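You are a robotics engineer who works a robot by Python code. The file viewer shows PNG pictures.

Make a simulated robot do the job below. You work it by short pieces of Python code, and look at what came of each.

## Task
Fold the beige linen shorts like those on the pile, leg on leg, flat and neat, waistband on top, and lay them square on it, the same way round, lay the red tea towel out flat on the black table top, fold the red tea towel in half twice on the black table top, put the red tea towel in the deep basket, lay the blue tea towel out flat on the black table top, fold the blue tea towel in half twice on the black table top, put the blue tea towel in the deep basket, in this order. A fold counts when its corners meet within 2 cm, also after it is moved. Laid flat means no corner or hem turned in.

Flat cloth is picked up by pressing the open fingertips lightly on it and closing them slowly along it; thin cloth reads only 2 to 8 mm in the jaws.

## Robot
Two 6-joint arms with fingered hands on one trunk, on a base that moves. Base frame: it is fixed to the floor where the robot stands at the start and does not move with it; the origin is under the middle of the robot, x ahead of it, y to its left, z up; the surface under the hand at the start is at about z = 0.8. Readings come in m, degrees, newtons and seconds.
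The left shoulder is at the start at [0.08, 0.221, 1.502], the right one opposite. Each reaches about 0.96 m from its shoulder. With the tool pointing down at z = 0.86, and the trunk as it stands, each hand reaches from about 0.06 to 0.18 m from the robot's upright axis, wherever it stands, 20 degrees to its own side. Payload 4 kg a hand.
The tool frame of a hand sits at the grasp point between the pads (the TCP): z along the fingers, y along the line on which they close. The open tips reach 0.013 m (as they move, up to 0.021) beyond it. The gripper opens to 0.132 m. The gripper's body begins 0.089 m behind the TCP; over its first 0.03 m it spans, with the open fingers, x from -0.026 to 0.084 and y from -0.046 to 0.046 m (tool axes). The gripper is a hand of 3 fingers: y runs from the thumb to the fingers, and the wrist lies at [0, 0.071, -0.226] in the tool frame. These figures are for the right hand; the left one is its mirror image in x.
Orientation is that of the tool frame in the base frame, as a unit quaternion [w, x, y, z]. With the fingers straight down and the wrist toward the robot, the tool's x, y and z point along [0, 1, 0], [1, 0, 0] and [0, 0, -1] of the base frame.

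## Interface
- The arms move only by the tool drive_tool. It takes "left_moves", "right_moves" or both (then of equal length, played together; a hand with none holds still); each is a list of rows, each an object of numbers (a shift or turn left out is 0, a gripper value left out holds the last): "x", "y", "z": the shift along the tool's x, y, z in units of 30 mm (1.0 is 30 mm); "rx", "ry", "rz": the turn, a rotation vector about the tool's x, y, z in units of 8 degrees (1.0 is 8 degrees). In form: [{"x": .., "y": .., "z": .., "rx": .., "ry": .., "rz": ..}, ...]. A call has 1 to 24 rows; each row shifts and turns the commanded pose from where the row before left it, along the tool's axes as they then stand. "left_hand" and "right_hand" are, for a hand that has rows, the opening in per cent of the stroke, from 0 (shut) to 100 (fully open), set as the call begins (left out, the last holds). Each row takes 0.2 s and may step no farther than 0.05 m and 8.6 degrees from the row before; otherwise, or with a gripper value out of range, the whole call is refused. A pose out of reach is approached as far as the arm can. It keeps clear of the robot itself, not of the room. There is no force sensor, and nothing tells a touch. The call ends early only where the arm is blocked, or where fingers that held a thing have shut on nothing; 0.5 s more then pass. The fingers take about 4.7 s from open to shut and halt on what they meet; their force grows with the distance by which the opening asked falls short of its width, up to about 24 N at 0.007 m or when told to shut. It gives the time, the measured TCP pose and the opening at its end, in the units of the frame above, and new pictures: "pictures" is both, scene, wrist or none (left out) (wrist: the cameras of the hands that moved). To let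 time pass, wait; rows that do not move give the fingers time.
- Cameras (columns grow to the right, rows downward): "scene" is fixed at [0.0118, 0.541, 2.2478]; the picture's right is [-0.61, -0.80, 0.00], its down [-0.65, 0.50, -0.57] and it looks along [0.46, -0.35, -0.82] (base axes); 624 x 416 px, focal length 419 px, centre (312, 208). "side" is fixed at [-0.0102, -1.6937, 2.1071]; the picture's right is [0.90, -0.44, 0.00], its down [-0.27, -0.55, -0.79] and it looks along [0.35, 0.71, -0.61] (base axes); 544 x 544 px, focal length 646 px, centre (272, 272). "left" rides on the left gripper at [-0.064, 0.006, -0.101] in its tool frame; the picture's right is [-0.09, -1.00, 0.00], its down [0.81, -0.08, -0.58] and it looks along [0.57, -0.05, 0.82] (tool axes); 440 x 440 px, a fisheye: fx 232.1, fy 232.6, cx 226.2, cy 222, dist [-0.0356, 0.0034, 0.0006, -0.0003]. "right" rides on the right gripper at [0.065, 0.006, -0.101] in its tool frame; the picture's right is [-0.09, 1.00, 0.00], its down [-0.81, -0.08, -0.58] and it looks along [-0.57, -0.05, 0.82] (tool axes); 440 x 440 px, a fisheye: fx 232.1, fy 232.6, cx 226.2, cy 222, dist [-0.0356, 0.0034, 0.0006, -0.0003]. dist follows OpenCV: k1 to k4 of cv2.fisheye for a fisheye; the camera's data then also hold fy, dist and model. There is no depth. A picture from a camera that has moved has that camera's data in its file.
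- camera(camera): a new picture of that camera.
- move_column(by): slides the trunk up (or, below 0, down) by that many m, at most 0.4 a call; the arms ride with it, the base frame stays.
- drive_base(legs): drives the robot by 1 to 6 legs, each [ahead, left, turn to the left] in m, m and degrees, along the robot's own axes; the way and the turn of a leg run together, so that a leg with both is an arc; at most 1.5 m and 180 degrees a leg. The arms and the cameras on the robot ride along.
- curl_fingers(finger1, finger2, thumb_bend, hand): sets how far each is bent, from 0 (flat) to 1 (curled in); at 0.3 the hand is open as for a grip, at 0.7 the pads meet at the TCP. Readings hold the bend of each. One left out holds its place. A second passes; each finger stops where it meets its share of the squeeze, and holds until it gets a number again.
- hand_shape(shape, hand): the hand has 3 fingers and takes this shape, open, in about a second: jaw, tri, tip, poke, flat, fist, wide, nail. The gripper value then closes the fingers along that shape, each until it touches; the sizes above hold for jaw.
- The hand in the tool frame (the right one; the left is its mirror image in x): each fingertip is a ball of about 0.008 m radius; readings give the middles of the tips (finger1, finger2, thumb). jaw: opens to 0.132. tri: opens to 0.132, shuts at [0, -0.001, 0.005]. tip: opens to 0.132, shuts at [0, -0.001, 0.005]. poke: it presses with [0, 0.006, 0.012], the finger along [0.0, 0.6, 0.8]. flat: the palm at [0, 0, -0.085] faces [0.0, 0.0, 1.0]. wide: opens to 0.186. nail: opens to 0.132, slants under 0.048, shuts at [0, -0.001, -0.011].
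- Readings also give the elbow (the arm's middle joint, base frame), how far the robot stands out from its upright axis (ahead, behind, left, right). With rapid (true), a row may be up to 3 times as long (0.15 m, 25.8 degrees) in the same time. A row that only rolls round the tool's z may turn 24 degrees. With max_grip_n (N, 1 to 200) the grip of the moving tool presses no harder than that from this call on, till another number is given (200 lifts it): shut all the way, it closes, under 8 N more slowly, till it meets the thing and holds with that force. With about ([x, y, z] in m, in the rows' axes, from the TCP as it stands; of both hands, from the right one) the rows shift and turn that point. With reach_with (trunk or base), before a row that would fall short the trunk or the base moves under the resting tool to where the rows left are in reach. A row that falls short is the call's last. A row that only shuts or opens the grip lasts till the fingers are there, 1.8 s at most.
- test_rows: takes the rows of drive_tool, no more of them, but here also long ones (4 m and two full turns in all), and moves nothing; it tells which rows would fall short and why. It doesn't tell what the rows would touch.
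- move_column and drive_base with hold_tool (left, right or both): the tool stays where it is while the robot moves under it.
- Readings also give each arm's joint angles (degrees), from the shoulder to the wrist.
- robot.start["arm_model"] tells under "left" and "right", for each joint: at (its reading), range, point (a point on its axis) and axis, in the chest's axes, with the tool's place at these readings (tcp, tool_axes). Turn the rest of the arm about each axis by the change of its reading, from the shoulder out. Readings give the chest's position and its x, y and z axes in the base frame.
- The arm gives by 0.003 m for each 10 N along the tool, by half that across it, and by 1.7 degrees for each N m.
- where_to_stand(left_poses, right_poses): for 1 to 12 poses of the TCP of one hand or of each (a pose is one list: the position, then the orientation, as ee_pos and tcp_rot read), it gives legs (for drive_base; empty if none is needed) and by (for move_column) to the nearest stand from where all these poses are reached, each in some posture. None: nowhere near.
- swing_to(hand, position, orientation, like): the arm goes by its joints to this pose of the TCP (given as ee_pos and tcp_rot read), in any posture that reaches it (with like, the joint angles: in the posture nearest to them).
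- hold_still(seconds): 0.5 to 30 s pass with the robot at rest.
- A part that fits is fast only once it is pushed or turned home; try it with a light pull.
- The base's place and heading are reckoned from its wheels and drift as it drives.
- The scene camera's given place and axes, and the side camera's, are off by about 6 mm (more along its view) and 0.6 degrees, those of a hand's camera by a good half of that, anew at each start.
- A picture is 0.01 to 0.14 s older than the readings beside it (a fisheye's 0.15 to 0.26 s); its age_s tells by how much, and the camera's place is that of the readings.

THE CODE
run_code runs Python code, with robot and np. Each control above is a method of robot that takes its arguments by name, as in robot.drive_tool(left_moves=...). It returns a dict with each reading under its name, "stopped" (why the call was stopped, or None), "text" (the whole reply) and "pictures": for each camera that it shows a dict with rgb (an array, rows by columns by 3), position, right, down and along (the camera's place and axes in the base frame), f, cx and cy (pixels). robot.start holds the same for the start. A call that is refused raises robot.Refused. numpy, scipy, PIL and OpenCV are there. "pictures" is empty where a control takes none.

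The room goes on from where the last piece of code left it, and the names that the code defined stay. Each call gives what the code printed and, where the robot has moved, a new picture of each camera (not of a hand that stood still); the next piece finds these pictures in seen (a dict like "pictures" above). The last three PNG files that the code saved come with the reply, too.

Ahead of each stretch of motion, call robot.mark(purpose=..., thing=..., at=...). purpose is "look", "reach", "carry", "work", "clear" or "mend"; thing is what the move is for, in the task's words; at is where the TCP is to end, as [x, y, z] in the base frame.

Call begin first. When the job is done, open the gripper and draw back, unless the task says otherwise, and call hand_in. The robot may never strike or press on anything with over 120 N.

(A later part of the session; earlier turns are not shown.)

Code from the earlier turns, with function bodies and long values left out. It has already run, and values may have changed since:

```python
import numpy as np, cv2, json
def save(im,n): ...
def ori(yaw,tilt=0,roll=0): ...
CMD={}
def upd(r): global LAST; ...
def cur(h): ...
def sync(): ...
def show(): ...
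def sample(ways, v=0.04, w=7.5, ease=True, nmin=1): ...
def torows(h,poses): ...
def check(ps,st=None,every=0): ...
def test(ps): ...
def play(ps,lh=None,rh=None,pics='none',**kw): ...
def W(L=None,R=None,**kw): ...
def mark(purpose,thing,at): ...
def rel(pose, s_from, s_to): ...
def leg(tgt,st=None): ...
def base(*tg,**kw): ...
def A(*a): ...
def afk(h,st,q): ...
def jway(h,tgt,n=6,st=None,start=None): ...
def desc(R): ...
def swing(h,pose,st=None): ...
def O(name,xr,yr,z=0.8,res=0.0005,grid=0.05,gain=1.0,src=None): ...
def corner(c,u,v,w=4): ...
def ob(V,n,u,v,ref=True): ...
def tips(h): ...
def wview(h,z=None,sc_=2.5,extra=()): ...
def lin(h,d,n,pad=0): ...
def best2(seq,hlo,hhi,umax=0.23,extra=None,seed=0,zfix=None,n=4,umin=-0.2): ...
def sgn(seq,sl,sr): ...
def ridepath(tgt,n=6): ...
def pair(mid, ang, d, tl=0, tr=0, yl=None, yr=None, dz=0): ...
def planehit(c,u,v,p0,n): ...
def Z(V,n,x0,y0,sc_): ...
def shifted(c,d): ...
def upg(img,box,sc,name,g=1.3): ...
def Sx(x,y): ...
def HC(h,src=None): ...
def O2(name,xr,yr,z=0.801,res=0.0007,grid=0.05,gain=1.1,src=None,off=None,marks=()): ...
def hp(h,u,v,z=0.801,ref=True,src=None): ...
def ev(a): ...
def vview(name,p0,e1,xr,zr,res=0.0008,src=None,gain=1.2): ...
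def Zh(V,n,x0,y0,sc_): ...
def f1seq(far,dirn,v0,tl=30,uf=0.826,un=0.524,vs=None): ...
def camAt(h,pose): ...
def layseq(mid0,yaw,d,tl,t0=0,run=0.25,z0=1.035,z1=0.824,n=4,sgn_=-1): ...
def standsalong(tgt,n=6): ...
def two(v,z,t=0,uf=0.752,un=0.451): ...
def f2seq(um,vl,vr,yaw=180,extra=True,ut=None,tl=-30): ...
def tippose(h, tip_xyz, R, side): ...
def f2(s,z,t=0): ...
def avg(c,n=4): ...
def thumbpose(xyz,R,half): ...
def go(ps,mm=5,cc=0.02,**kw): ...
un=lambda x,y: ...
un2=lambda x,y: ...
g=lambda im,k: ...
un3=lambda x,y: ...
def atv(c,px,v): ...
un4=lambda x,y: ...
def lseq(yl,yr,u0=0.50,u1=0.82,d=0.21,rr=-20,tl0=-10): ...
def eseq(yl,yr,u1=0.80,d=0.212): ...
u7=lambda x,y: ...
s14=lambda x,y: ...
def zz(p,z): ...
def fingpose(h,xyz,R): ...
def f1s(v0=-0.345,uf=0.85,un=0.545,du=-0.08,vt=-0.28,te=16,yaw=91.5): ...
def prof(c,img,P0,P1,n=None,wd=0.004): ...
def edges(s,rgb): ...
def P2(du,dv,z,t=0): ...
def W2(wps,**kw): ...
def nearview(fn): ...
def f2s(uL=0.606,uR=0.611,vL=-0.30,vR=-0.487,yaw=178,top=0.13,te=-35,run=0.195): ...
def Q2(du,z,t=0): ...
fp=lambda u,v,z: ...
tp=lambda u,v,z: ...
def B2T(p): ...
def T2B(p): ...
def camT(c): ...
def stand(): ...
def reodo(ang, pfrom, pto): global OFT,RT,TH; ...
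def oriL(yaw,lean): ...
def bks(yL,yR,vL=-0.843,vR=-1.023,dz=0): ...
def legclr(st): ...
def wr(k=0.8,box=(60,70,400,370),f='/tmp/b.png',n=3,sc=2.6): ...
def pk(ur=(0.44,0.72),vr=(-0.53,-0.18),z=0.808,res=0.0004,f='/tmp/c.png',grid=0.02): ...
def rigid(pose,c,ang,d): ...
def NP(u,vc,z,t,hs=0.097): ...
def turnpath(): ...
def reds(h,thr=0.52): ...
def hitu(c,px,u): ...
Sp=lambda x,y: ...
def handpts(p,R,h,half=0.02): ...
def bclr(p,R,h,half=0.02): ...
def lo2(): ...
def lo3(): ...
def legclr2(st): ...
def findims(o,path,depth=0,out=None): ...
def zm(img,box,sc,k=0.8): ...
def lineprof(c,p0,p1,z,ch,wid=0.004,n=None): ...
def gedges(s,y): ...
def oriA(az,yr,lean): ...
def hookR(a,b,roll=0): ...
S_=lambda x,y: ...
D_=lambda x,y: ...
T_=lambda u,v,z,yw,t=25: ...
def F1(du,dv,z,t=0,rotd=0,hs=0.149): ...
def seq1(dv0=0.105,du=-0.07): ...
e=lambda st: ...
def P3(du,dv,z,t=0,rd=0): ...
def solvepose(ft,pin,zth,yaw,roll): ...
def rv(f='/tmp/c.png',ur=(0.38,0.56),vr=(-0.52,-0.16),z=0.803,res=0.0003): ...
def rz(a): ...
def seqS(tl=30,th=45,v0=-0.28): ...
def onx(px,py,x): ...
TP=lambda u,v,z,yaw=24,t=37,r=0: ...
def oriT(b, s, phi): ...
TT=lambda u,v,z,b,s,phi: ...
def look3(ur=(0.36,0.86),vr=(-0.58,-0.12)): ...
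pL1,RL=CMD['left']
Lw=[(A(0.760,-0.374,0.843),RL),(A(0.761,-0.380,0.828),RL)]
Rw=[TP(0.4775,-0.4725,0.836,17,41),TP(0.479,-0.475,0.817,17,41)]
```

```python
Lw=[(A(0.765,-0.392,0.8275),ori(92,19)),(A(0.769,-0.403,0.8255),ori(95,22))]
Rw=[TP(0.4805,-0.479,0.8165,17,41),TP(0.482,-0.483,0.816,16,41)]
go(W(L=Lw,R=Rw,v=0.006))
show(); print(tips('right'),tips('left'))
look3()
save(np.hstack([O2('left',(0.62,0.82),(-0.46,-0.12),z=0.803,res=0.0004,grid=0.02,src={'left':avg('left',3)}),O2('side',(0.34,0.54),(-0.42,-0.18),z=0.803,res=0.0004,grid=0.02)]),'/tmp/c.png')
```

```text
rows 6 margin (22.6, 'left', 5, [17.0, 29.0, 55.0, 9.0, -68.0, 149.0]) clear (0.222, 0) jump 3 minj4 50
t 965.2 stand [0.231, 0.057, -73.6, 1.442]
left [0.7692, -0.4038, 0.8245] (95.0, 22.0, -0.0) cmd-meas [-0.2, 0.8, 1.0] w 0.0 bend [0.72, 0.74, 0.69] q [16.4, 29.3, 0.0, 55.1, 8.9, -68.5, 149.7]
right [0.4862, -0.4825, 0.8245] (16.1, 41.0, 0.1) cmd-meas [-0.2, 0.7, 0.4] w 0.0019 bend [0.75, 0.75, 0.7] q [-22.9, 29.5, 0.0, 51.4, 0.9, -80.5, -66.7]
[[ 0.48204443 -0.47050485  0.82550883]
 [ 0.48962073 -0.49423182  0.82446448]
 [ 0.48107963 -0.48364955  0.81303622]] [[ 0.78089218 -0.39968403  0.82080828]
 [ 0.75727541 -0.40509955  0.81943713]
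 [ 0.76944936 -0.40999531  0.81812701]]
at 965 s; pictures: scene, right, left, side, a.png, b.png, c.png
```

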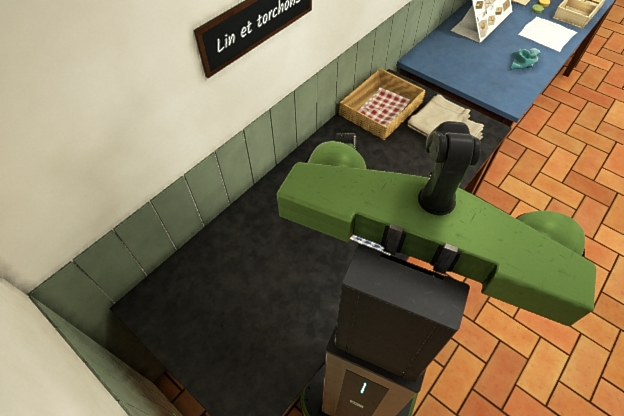

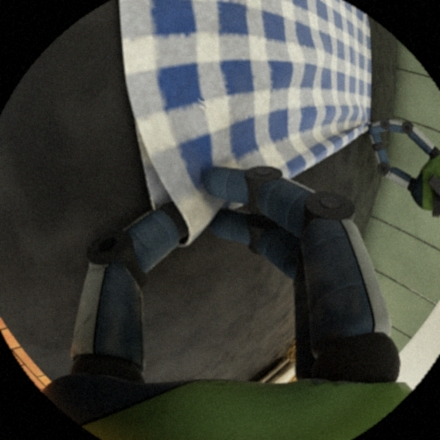

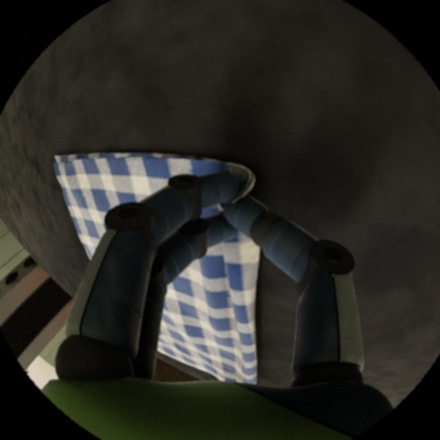

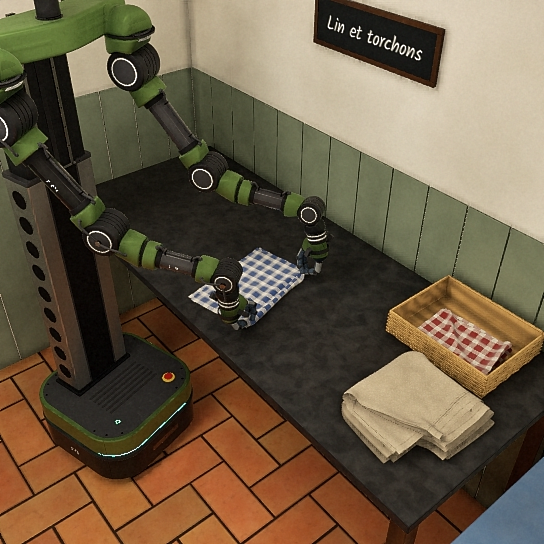

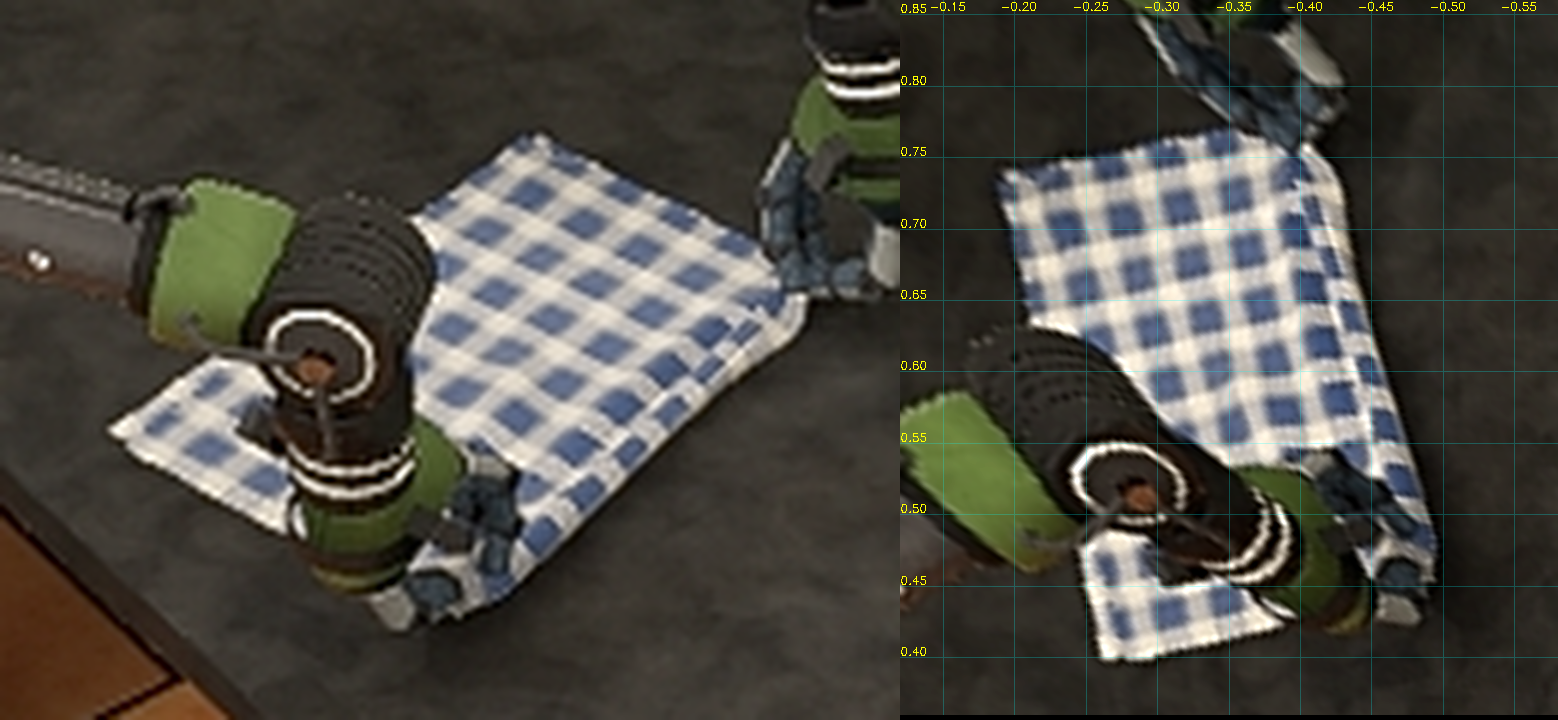

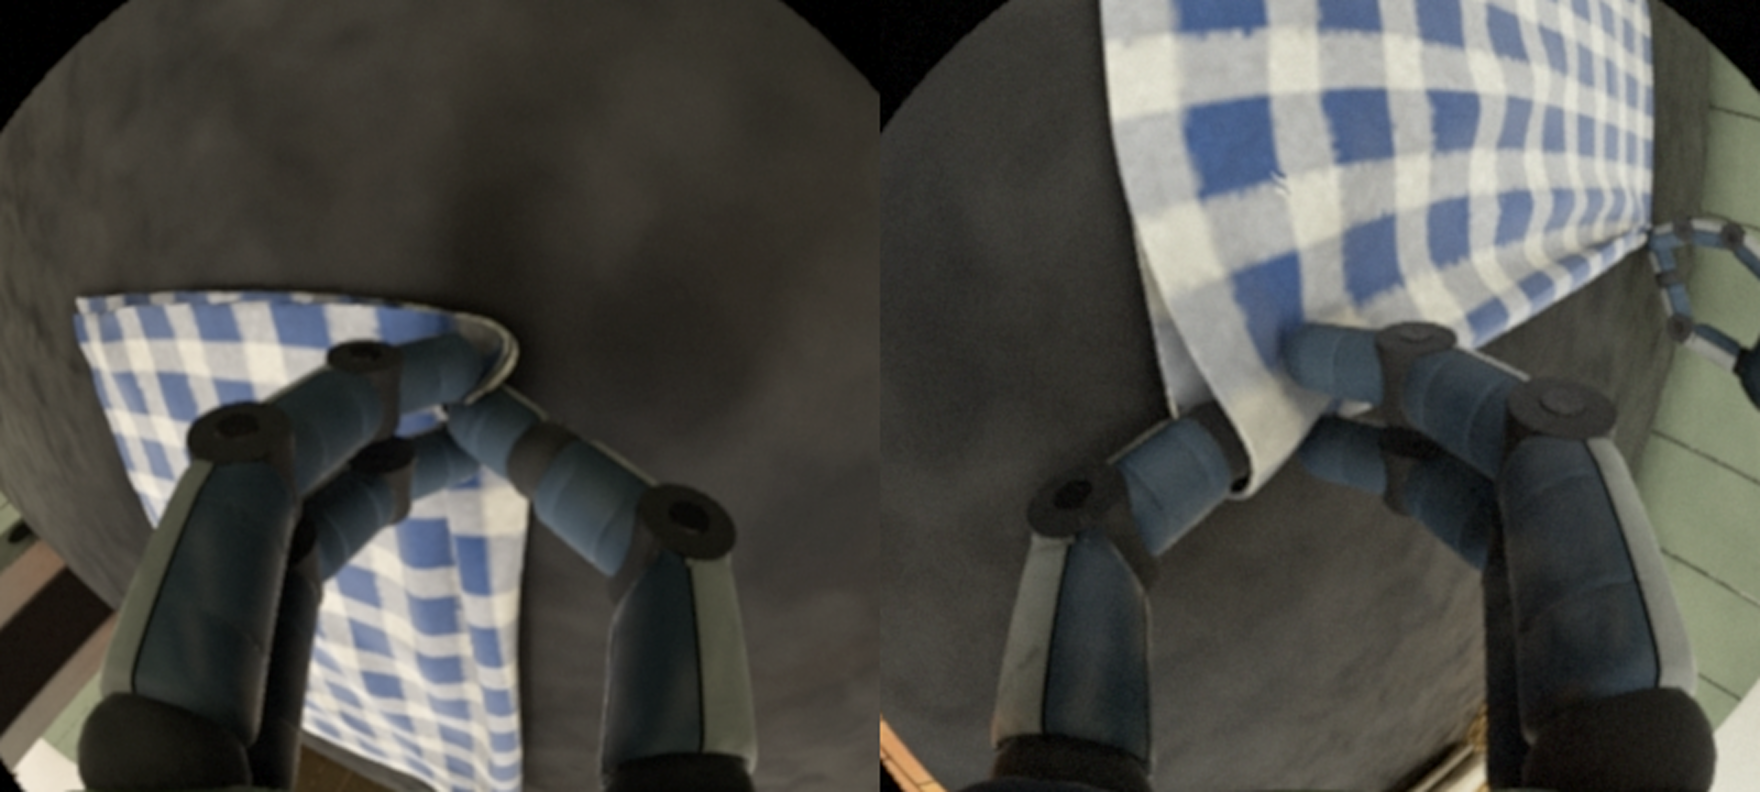

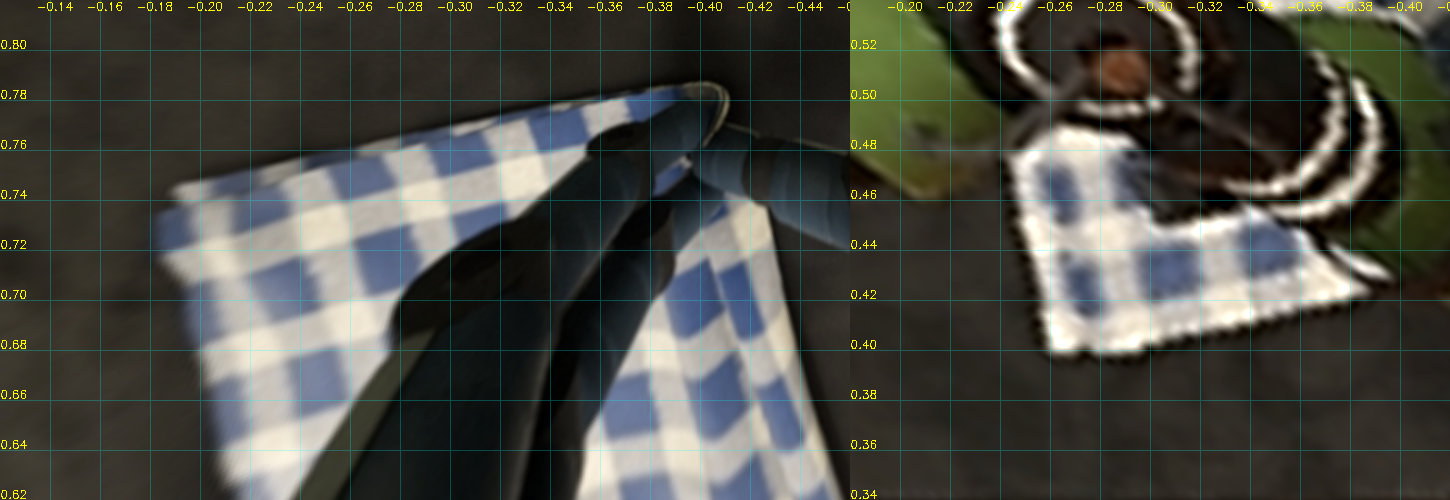

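```python
upd(robot.curl_fingers(finger1=0.55,finger2=0.55,hand='right'))
upd(robot.hold_still(seconds=0.5))
Rw=[TP(0.477,-0.460,0.8165,15,43),TP(0.4625,-0.395,0.8165,14,43)]
mark('mend',"blue tea towel's near corner",TP(0.4415,-0.305,0.8165,14,43)[0])
go(W(R=Rw,v=0.016))
show(); print(tips('right'))
look3()
_=rv('/tmp/c.png',ur=(0.36,0.62),vr=(-0.54,-0.20),res=0.0004)
```

```text
rows 8 margin (28.7, 'right', 7, [-28.0, 13.0, 75.0, 3.0, -86.0, -60.0]) clear (0.223, 7) jump 5 minj4 53
t 969.2 stand [0.231, 0.057, -73.6, 1.442]
left [0.769, -0.4038, 0.8245] (94.9, 22.0, -0.1) cmd-meas [-0.0, 0.8, 1.0] w 0.0 bend [0.72, 0.74, 0.69] q [16.4, 29.3, 0.0, 55.0, 8.9, -68.3, 149.7]
right [0.4664, -0.3944, 0.8246] (14.3, 42.9, -0.0) cmd-meas [-0.2, 0.3, 1.0] w 0.0278 bend [0.55, 0.55, 0.7] q [-27.3, 13.3, 0.0, 75.2, 2.5, -86.8, -60.4]
[[ 0.48893251 -0.37667857  0.84295008]
 [ 0.49598123 -0.39861767  0.84305706]
 [ 0.46293151 -0.39497897  0.81602438]]
at 969 s; pictures: scene, right, side, a.png, b.png, c.png
```

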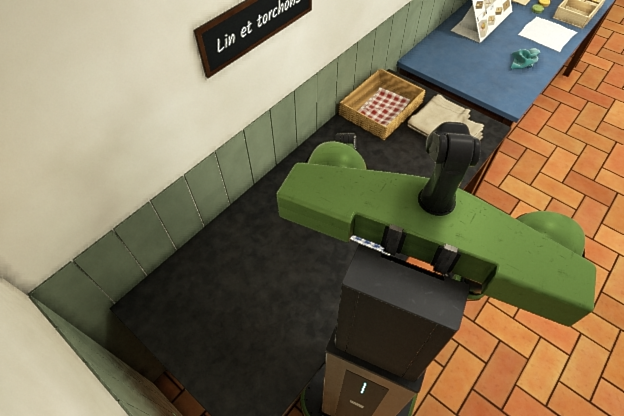

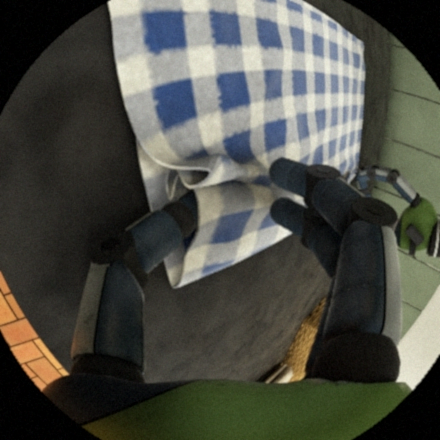

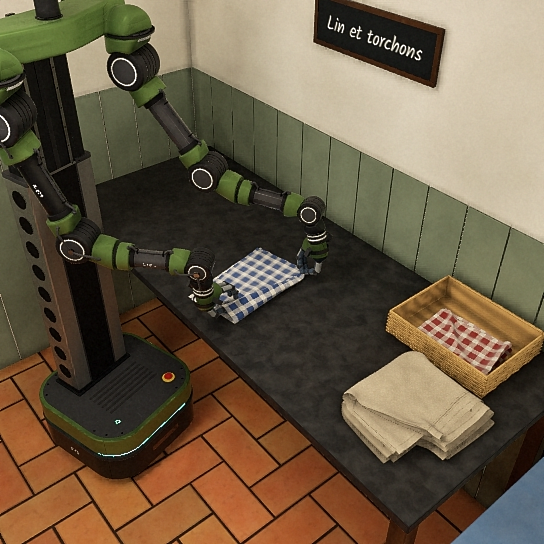

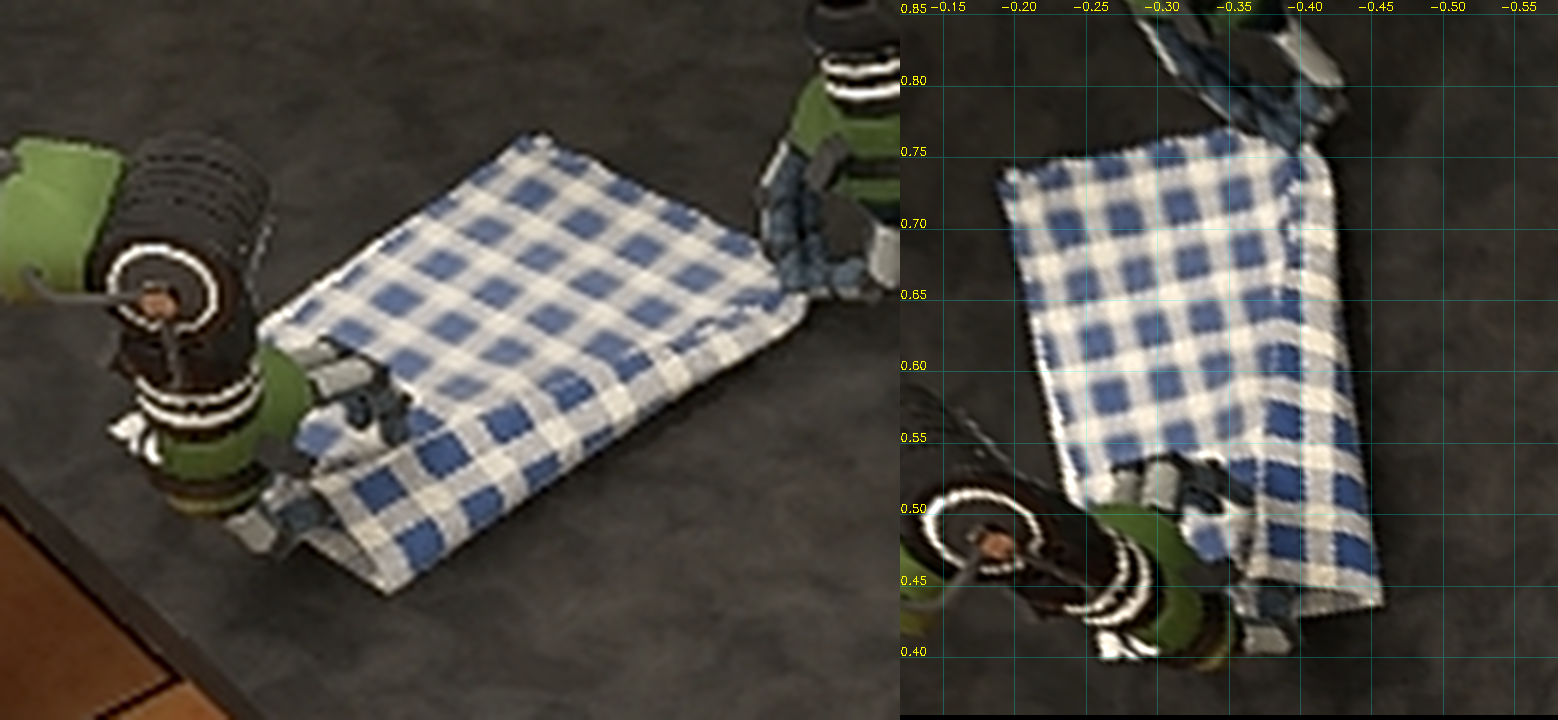

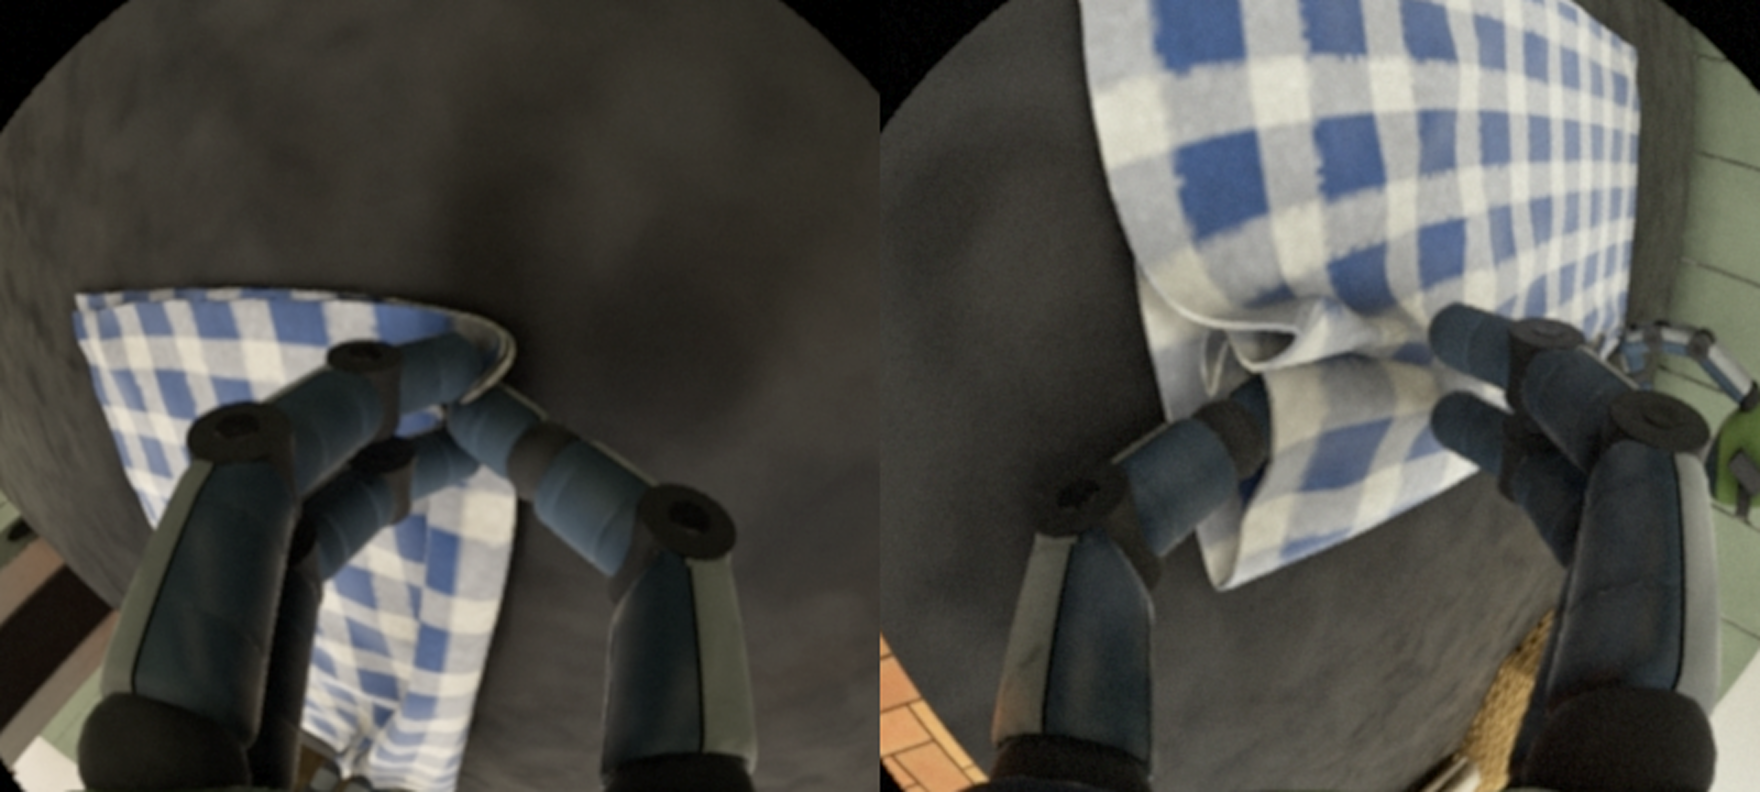

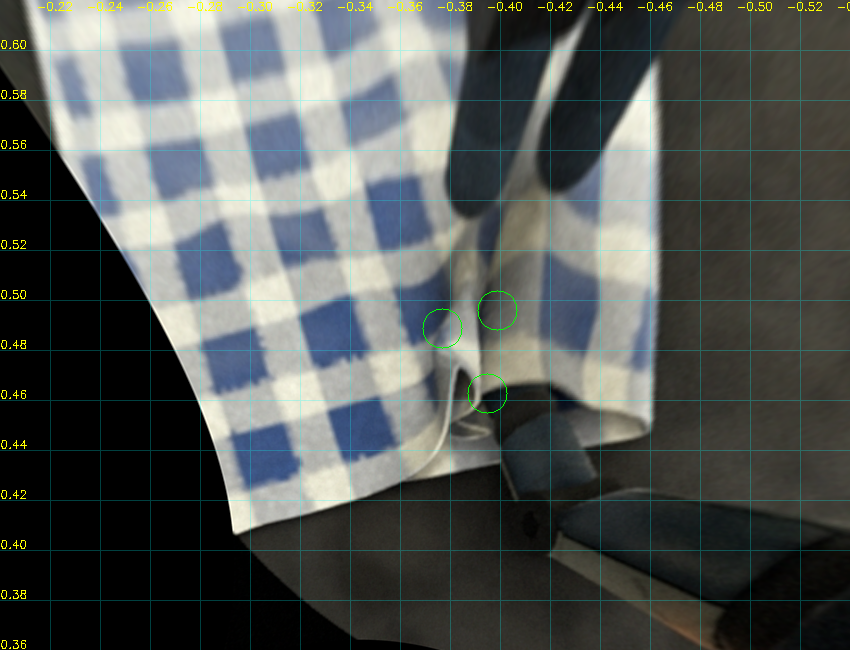

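```python
Rw=[TP(0.471,-0.420,0.821,14,45),TP(0.481,-0.452,0.826,15,45)]
mark('mend',"blue tea towel's first fold",Rw[-1][0])
go(W(R=Rw,v=0.014))
show(); print(tips('right'))
look3()
```

```text
rows 6 margin (29.2, 'right', 0, [-27.0, 14.0, 74.0, 3.0, -86.0, -61.0]) clear (0.218, 5) jump 3 minj4 62
t 970.8 stand [0.231, 0.057, -73.6, 1.442]
left [0.7691, -0.4039, 0.8245] (94.9, 22.0, -0.1) cmd-meas [-0.1, 0.9, 1.0] w 0.0 bend [0.72, 0.74, 0.69] q [16.4, 29.3, 0.0, 55.1, 8.9, -68.4, 149.7]
right [0.4839, -0.4515, 0.8338] (15.0, 44.9, 0.1) cmd-meas [0.5, 0.4, 1.4] w 0.0278 bend [0.55, 0.55, 0.7] q [-23.5, 22.5, 0.0, 62.9, 4.6, -83.3, -65.3]
[[ 0.50560396 -0.43370801  0.85310808]
 [ 0.51293849 -0.45555335  0.85318175]
 [ 0.48075947 -0.45200141  0.82510713]]
at 971 s; pictures: scene, right, side, a.png, b.png
```

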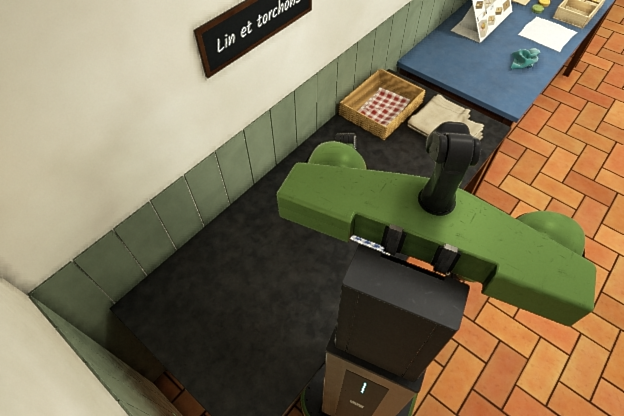

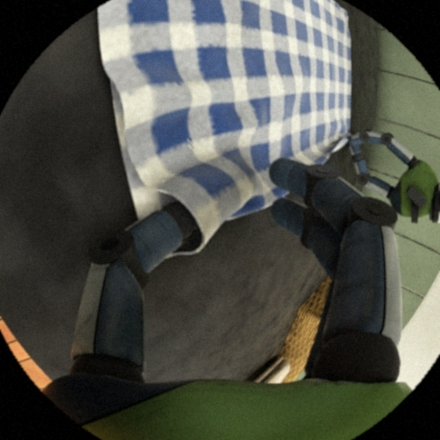

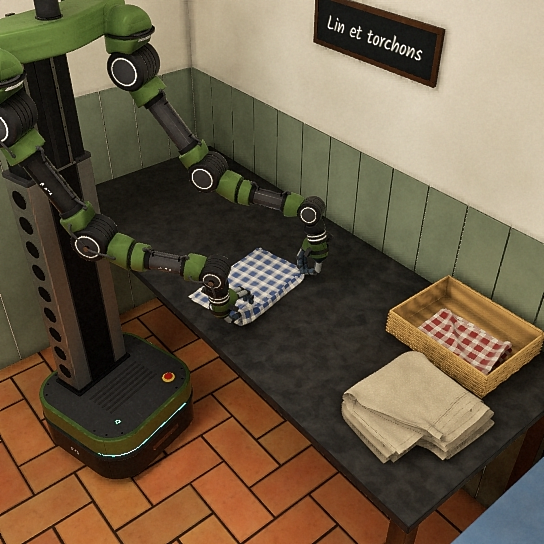

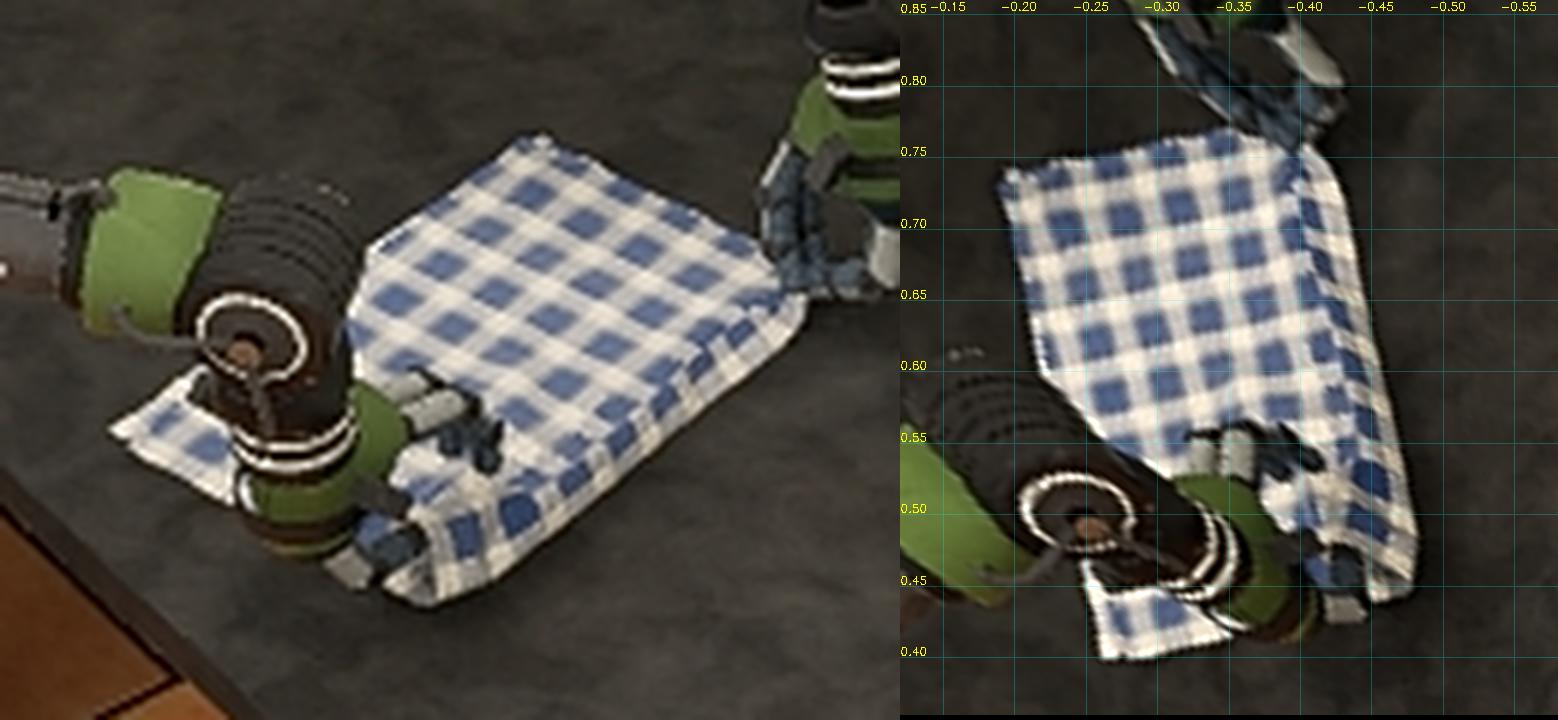

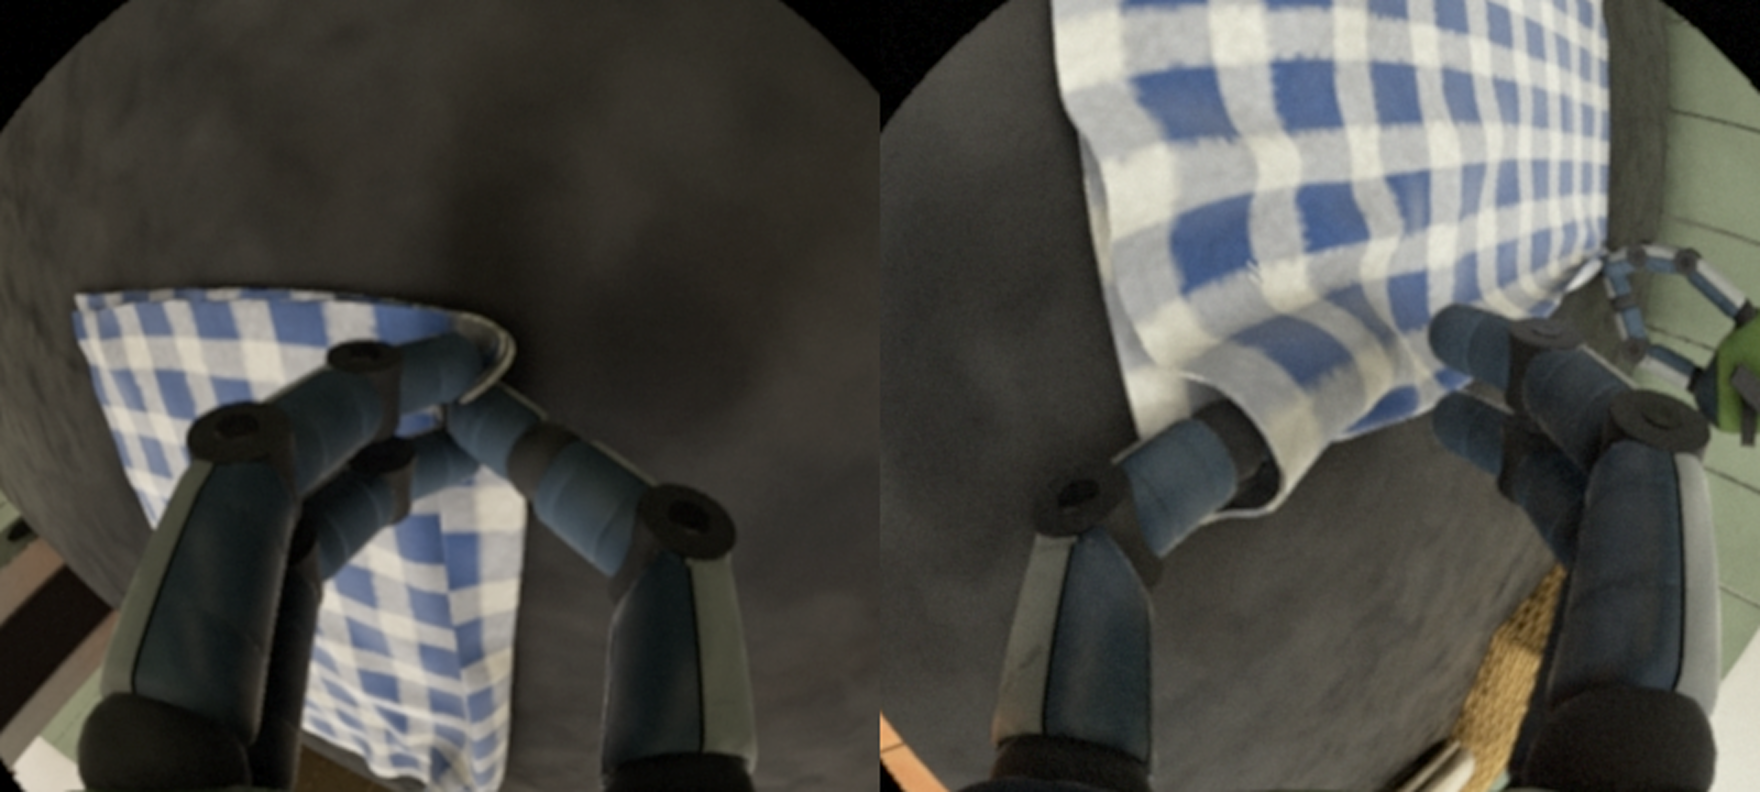

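```python
upd(robot.curl_fingers(finger1=0.76,finger2=0.76,hand='right'))
upd(robot.hold_still(seconds=0.8))
pL,RL=CMD['left']
Lw=[(pL+A(0,0.002,0.008),RL),(pL+A(0,0.0,0.008),RL),(pL+A(0,0,0.001),RL)]
Rw=[TP(0.477,-0.463,0.837,16,43),TP(0.478,-0.475,0.830,16,42),TP(0.4805,-0.481,0.817,16,41)]
mark('mend',"blue tea towel's first fold",Rw[-1][0])
go(W(L=Lw,R=Rw,v=0.007))
show(); print(tips('right'))
look3()
```

```text
rows 9 margin (22.3, 'left', 4, [17.0, 29.0, 57.0, 9.0, -70.0, 150.0]) clear (0.219, 0) jump 2 minj4 52
t 975.6 stand [0.231, 0.057, -73.6, 1.442]
left [0.7696, -0.4036, 0.8261] (94.9, 22.0, -0.1) cmd-meas [-0.6, 0.6, 0.4] w 0.0 bend [0.72, 0.74, 0.69] q [16.5, 29.2, 0.0, 55.5, 9.0, -68.7, 149.7]
right [0.4852, -0.4804, 0.8254] (16.0, 41.0, -0.1) cmd-meas [-0.7, 0.5, 0.5] w 0.0026 bend [0.75, 0.75, 0.7] q [-23.0, 28.8, 0.0, 52.7, 0.9, -80.9, -66.6]
[[ 0.48118474 -0.46966212  0.82608505]
 [ 0.48816295 -0.49221229  0.82615028]
 [ 0.47906654 -0.4819355   0.81357837]]
at 976 s; pictures: scene, right, side, a.png, b.png
```

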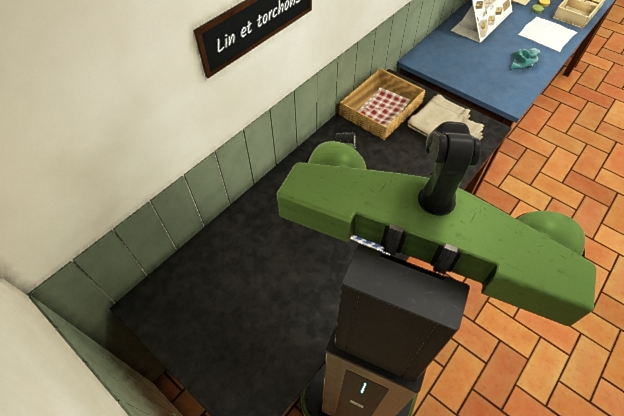

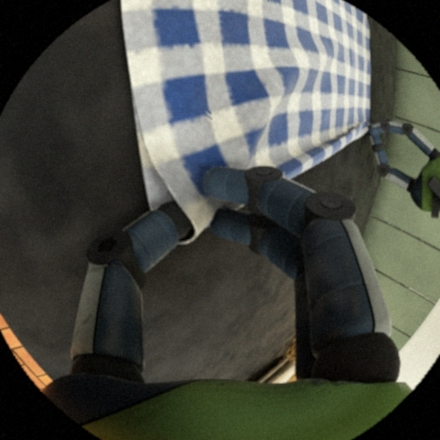

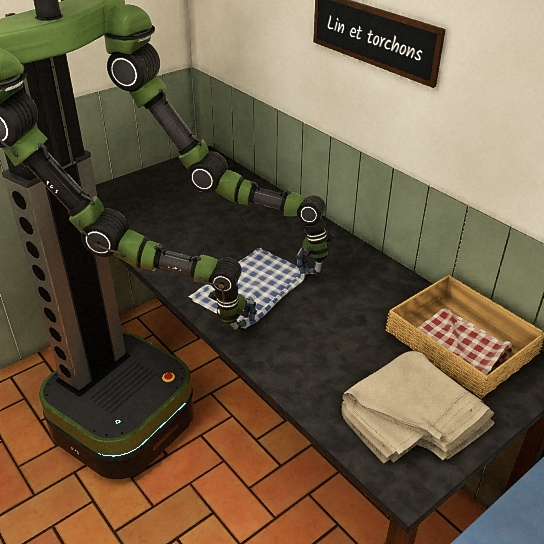

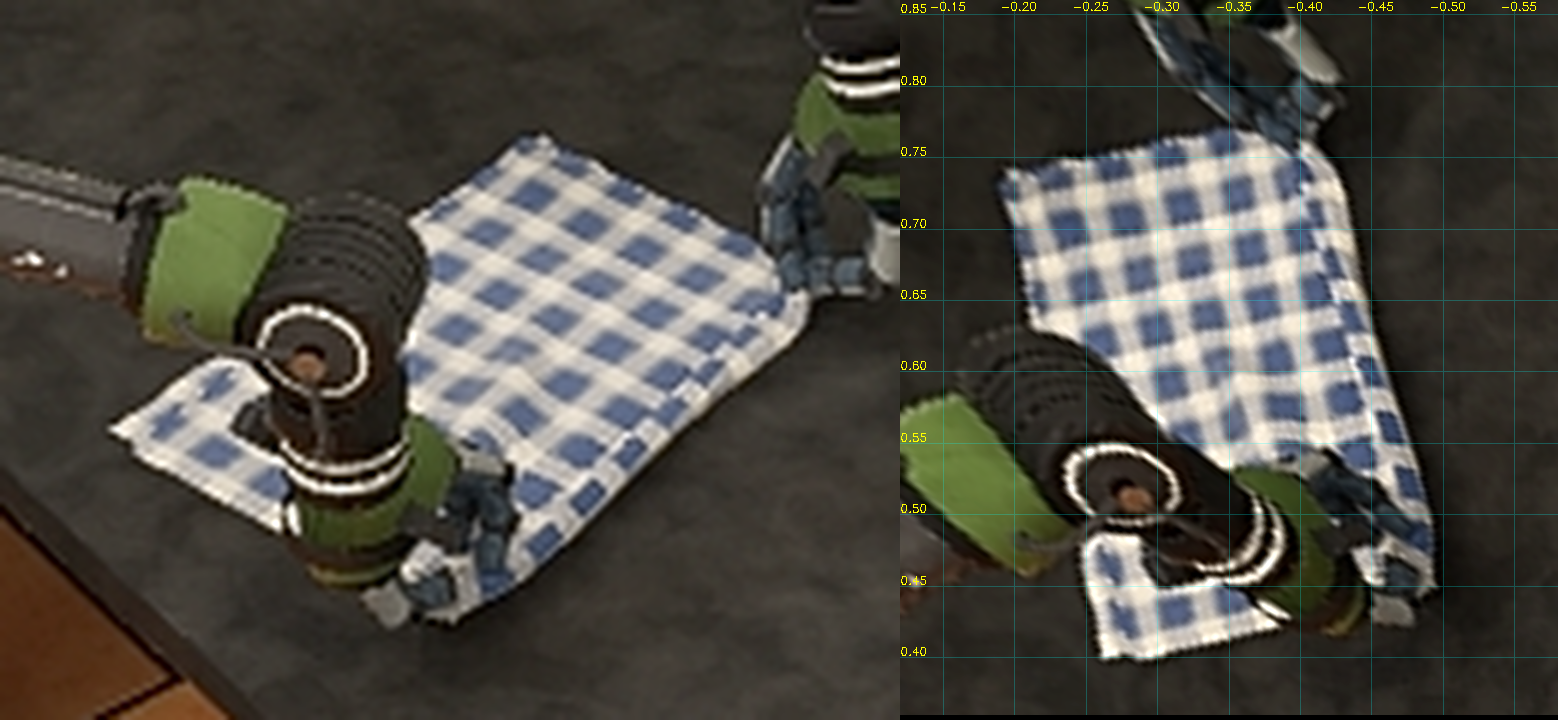

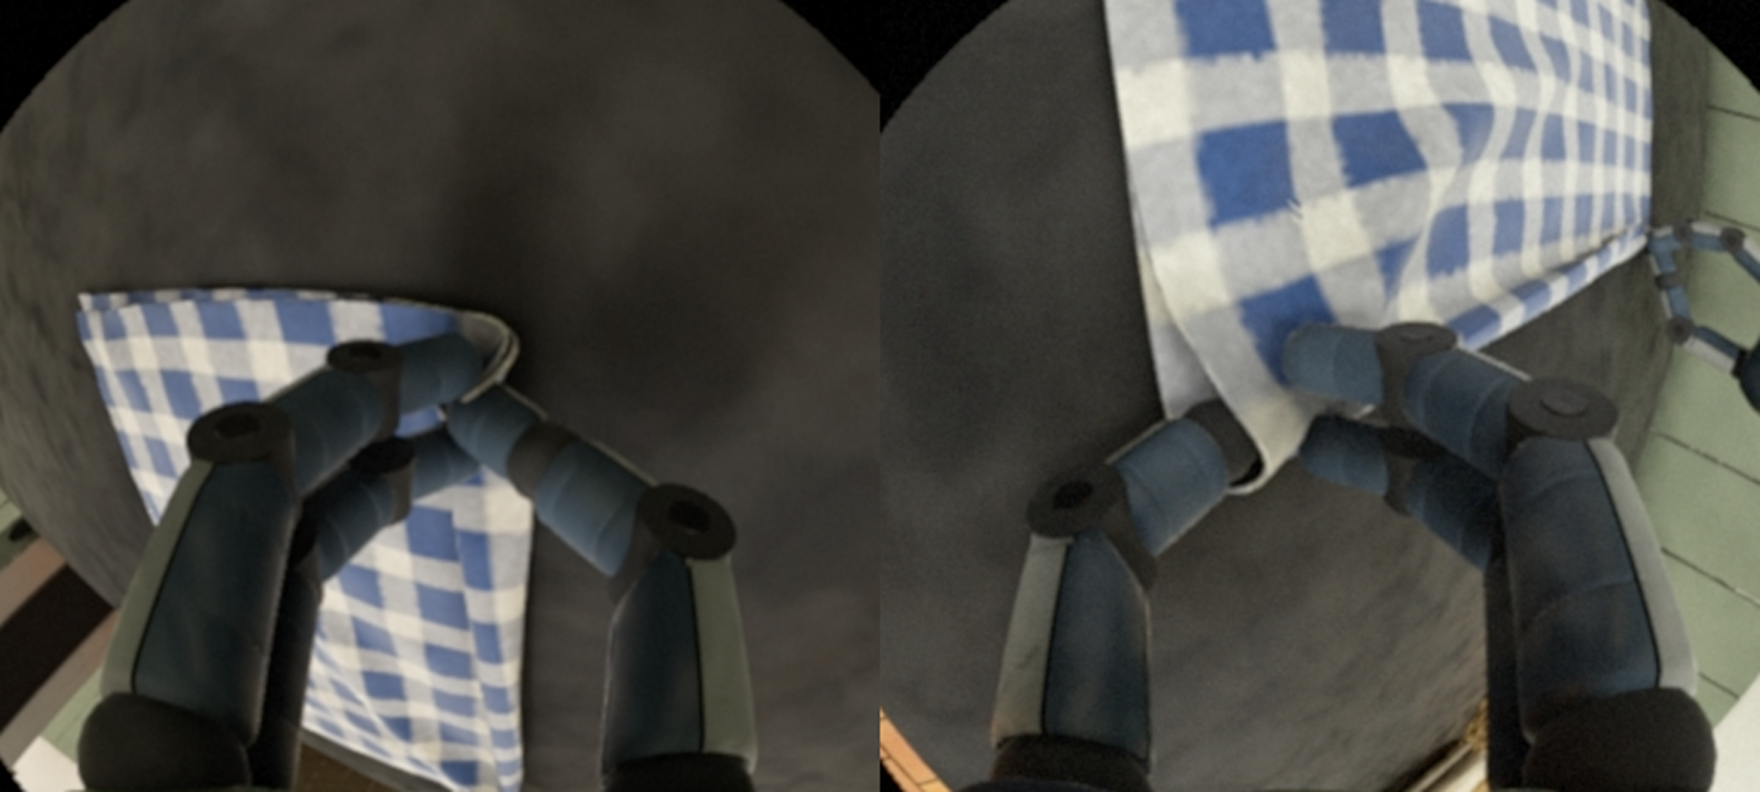

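```python
pL,RL=CMD['left']
mark('clear',"blue tea towel",pL+A(0,-0.008,0.06))
go(W(L=[(pL+A(0,-0.001,0.0015),RL)],nmin=5),lh=16)
go(W(L=[(pL+A(0,-0.006,0.016),RL),(pL+A(-0.005,-0.005,0.06),ori(90,12))],v=0.015))
show()
look3()
```

```text
rows 5 margin (22.4, 'left', 4, [17.0, 29.0, 55.0, 9.0, -69.0, 150.0]) clear (0.224, 4) jump 0 minj4 55
rows 6 margin (22.1, 'left', 0, [17.0, 30.0, 55.0, 9.0, -69.0, 150.0]) clear (0.223, 0) jump 7 minj4 55
t 979.1 stand [0.231, 0.057, -73.6, 1.442]
left [0.7643, -0.4088, 0.8855] (90.1, 12.3, 0.0) cmd-meas [-0.3, 0.8, 1.0] w 0.0206 bend [0.64, 0.64, 0.64] q [17.9, 22.2, 0.0, 76.4, 15.8, -75.6, 144.7]
right [0.4851, -0.4804, 0.8254] (16.0, 41.0, -0.1) cmd-meas [-0.6, 0.5, 0.5] w 0.0026 bend [0.75, 0.75, 0.7] q [-23.0, 28.8, 0.0, 52.7, 0.9, -80.8, -66.6]
at 979 s; pictures: scene, left, side, a.png, b.png
```

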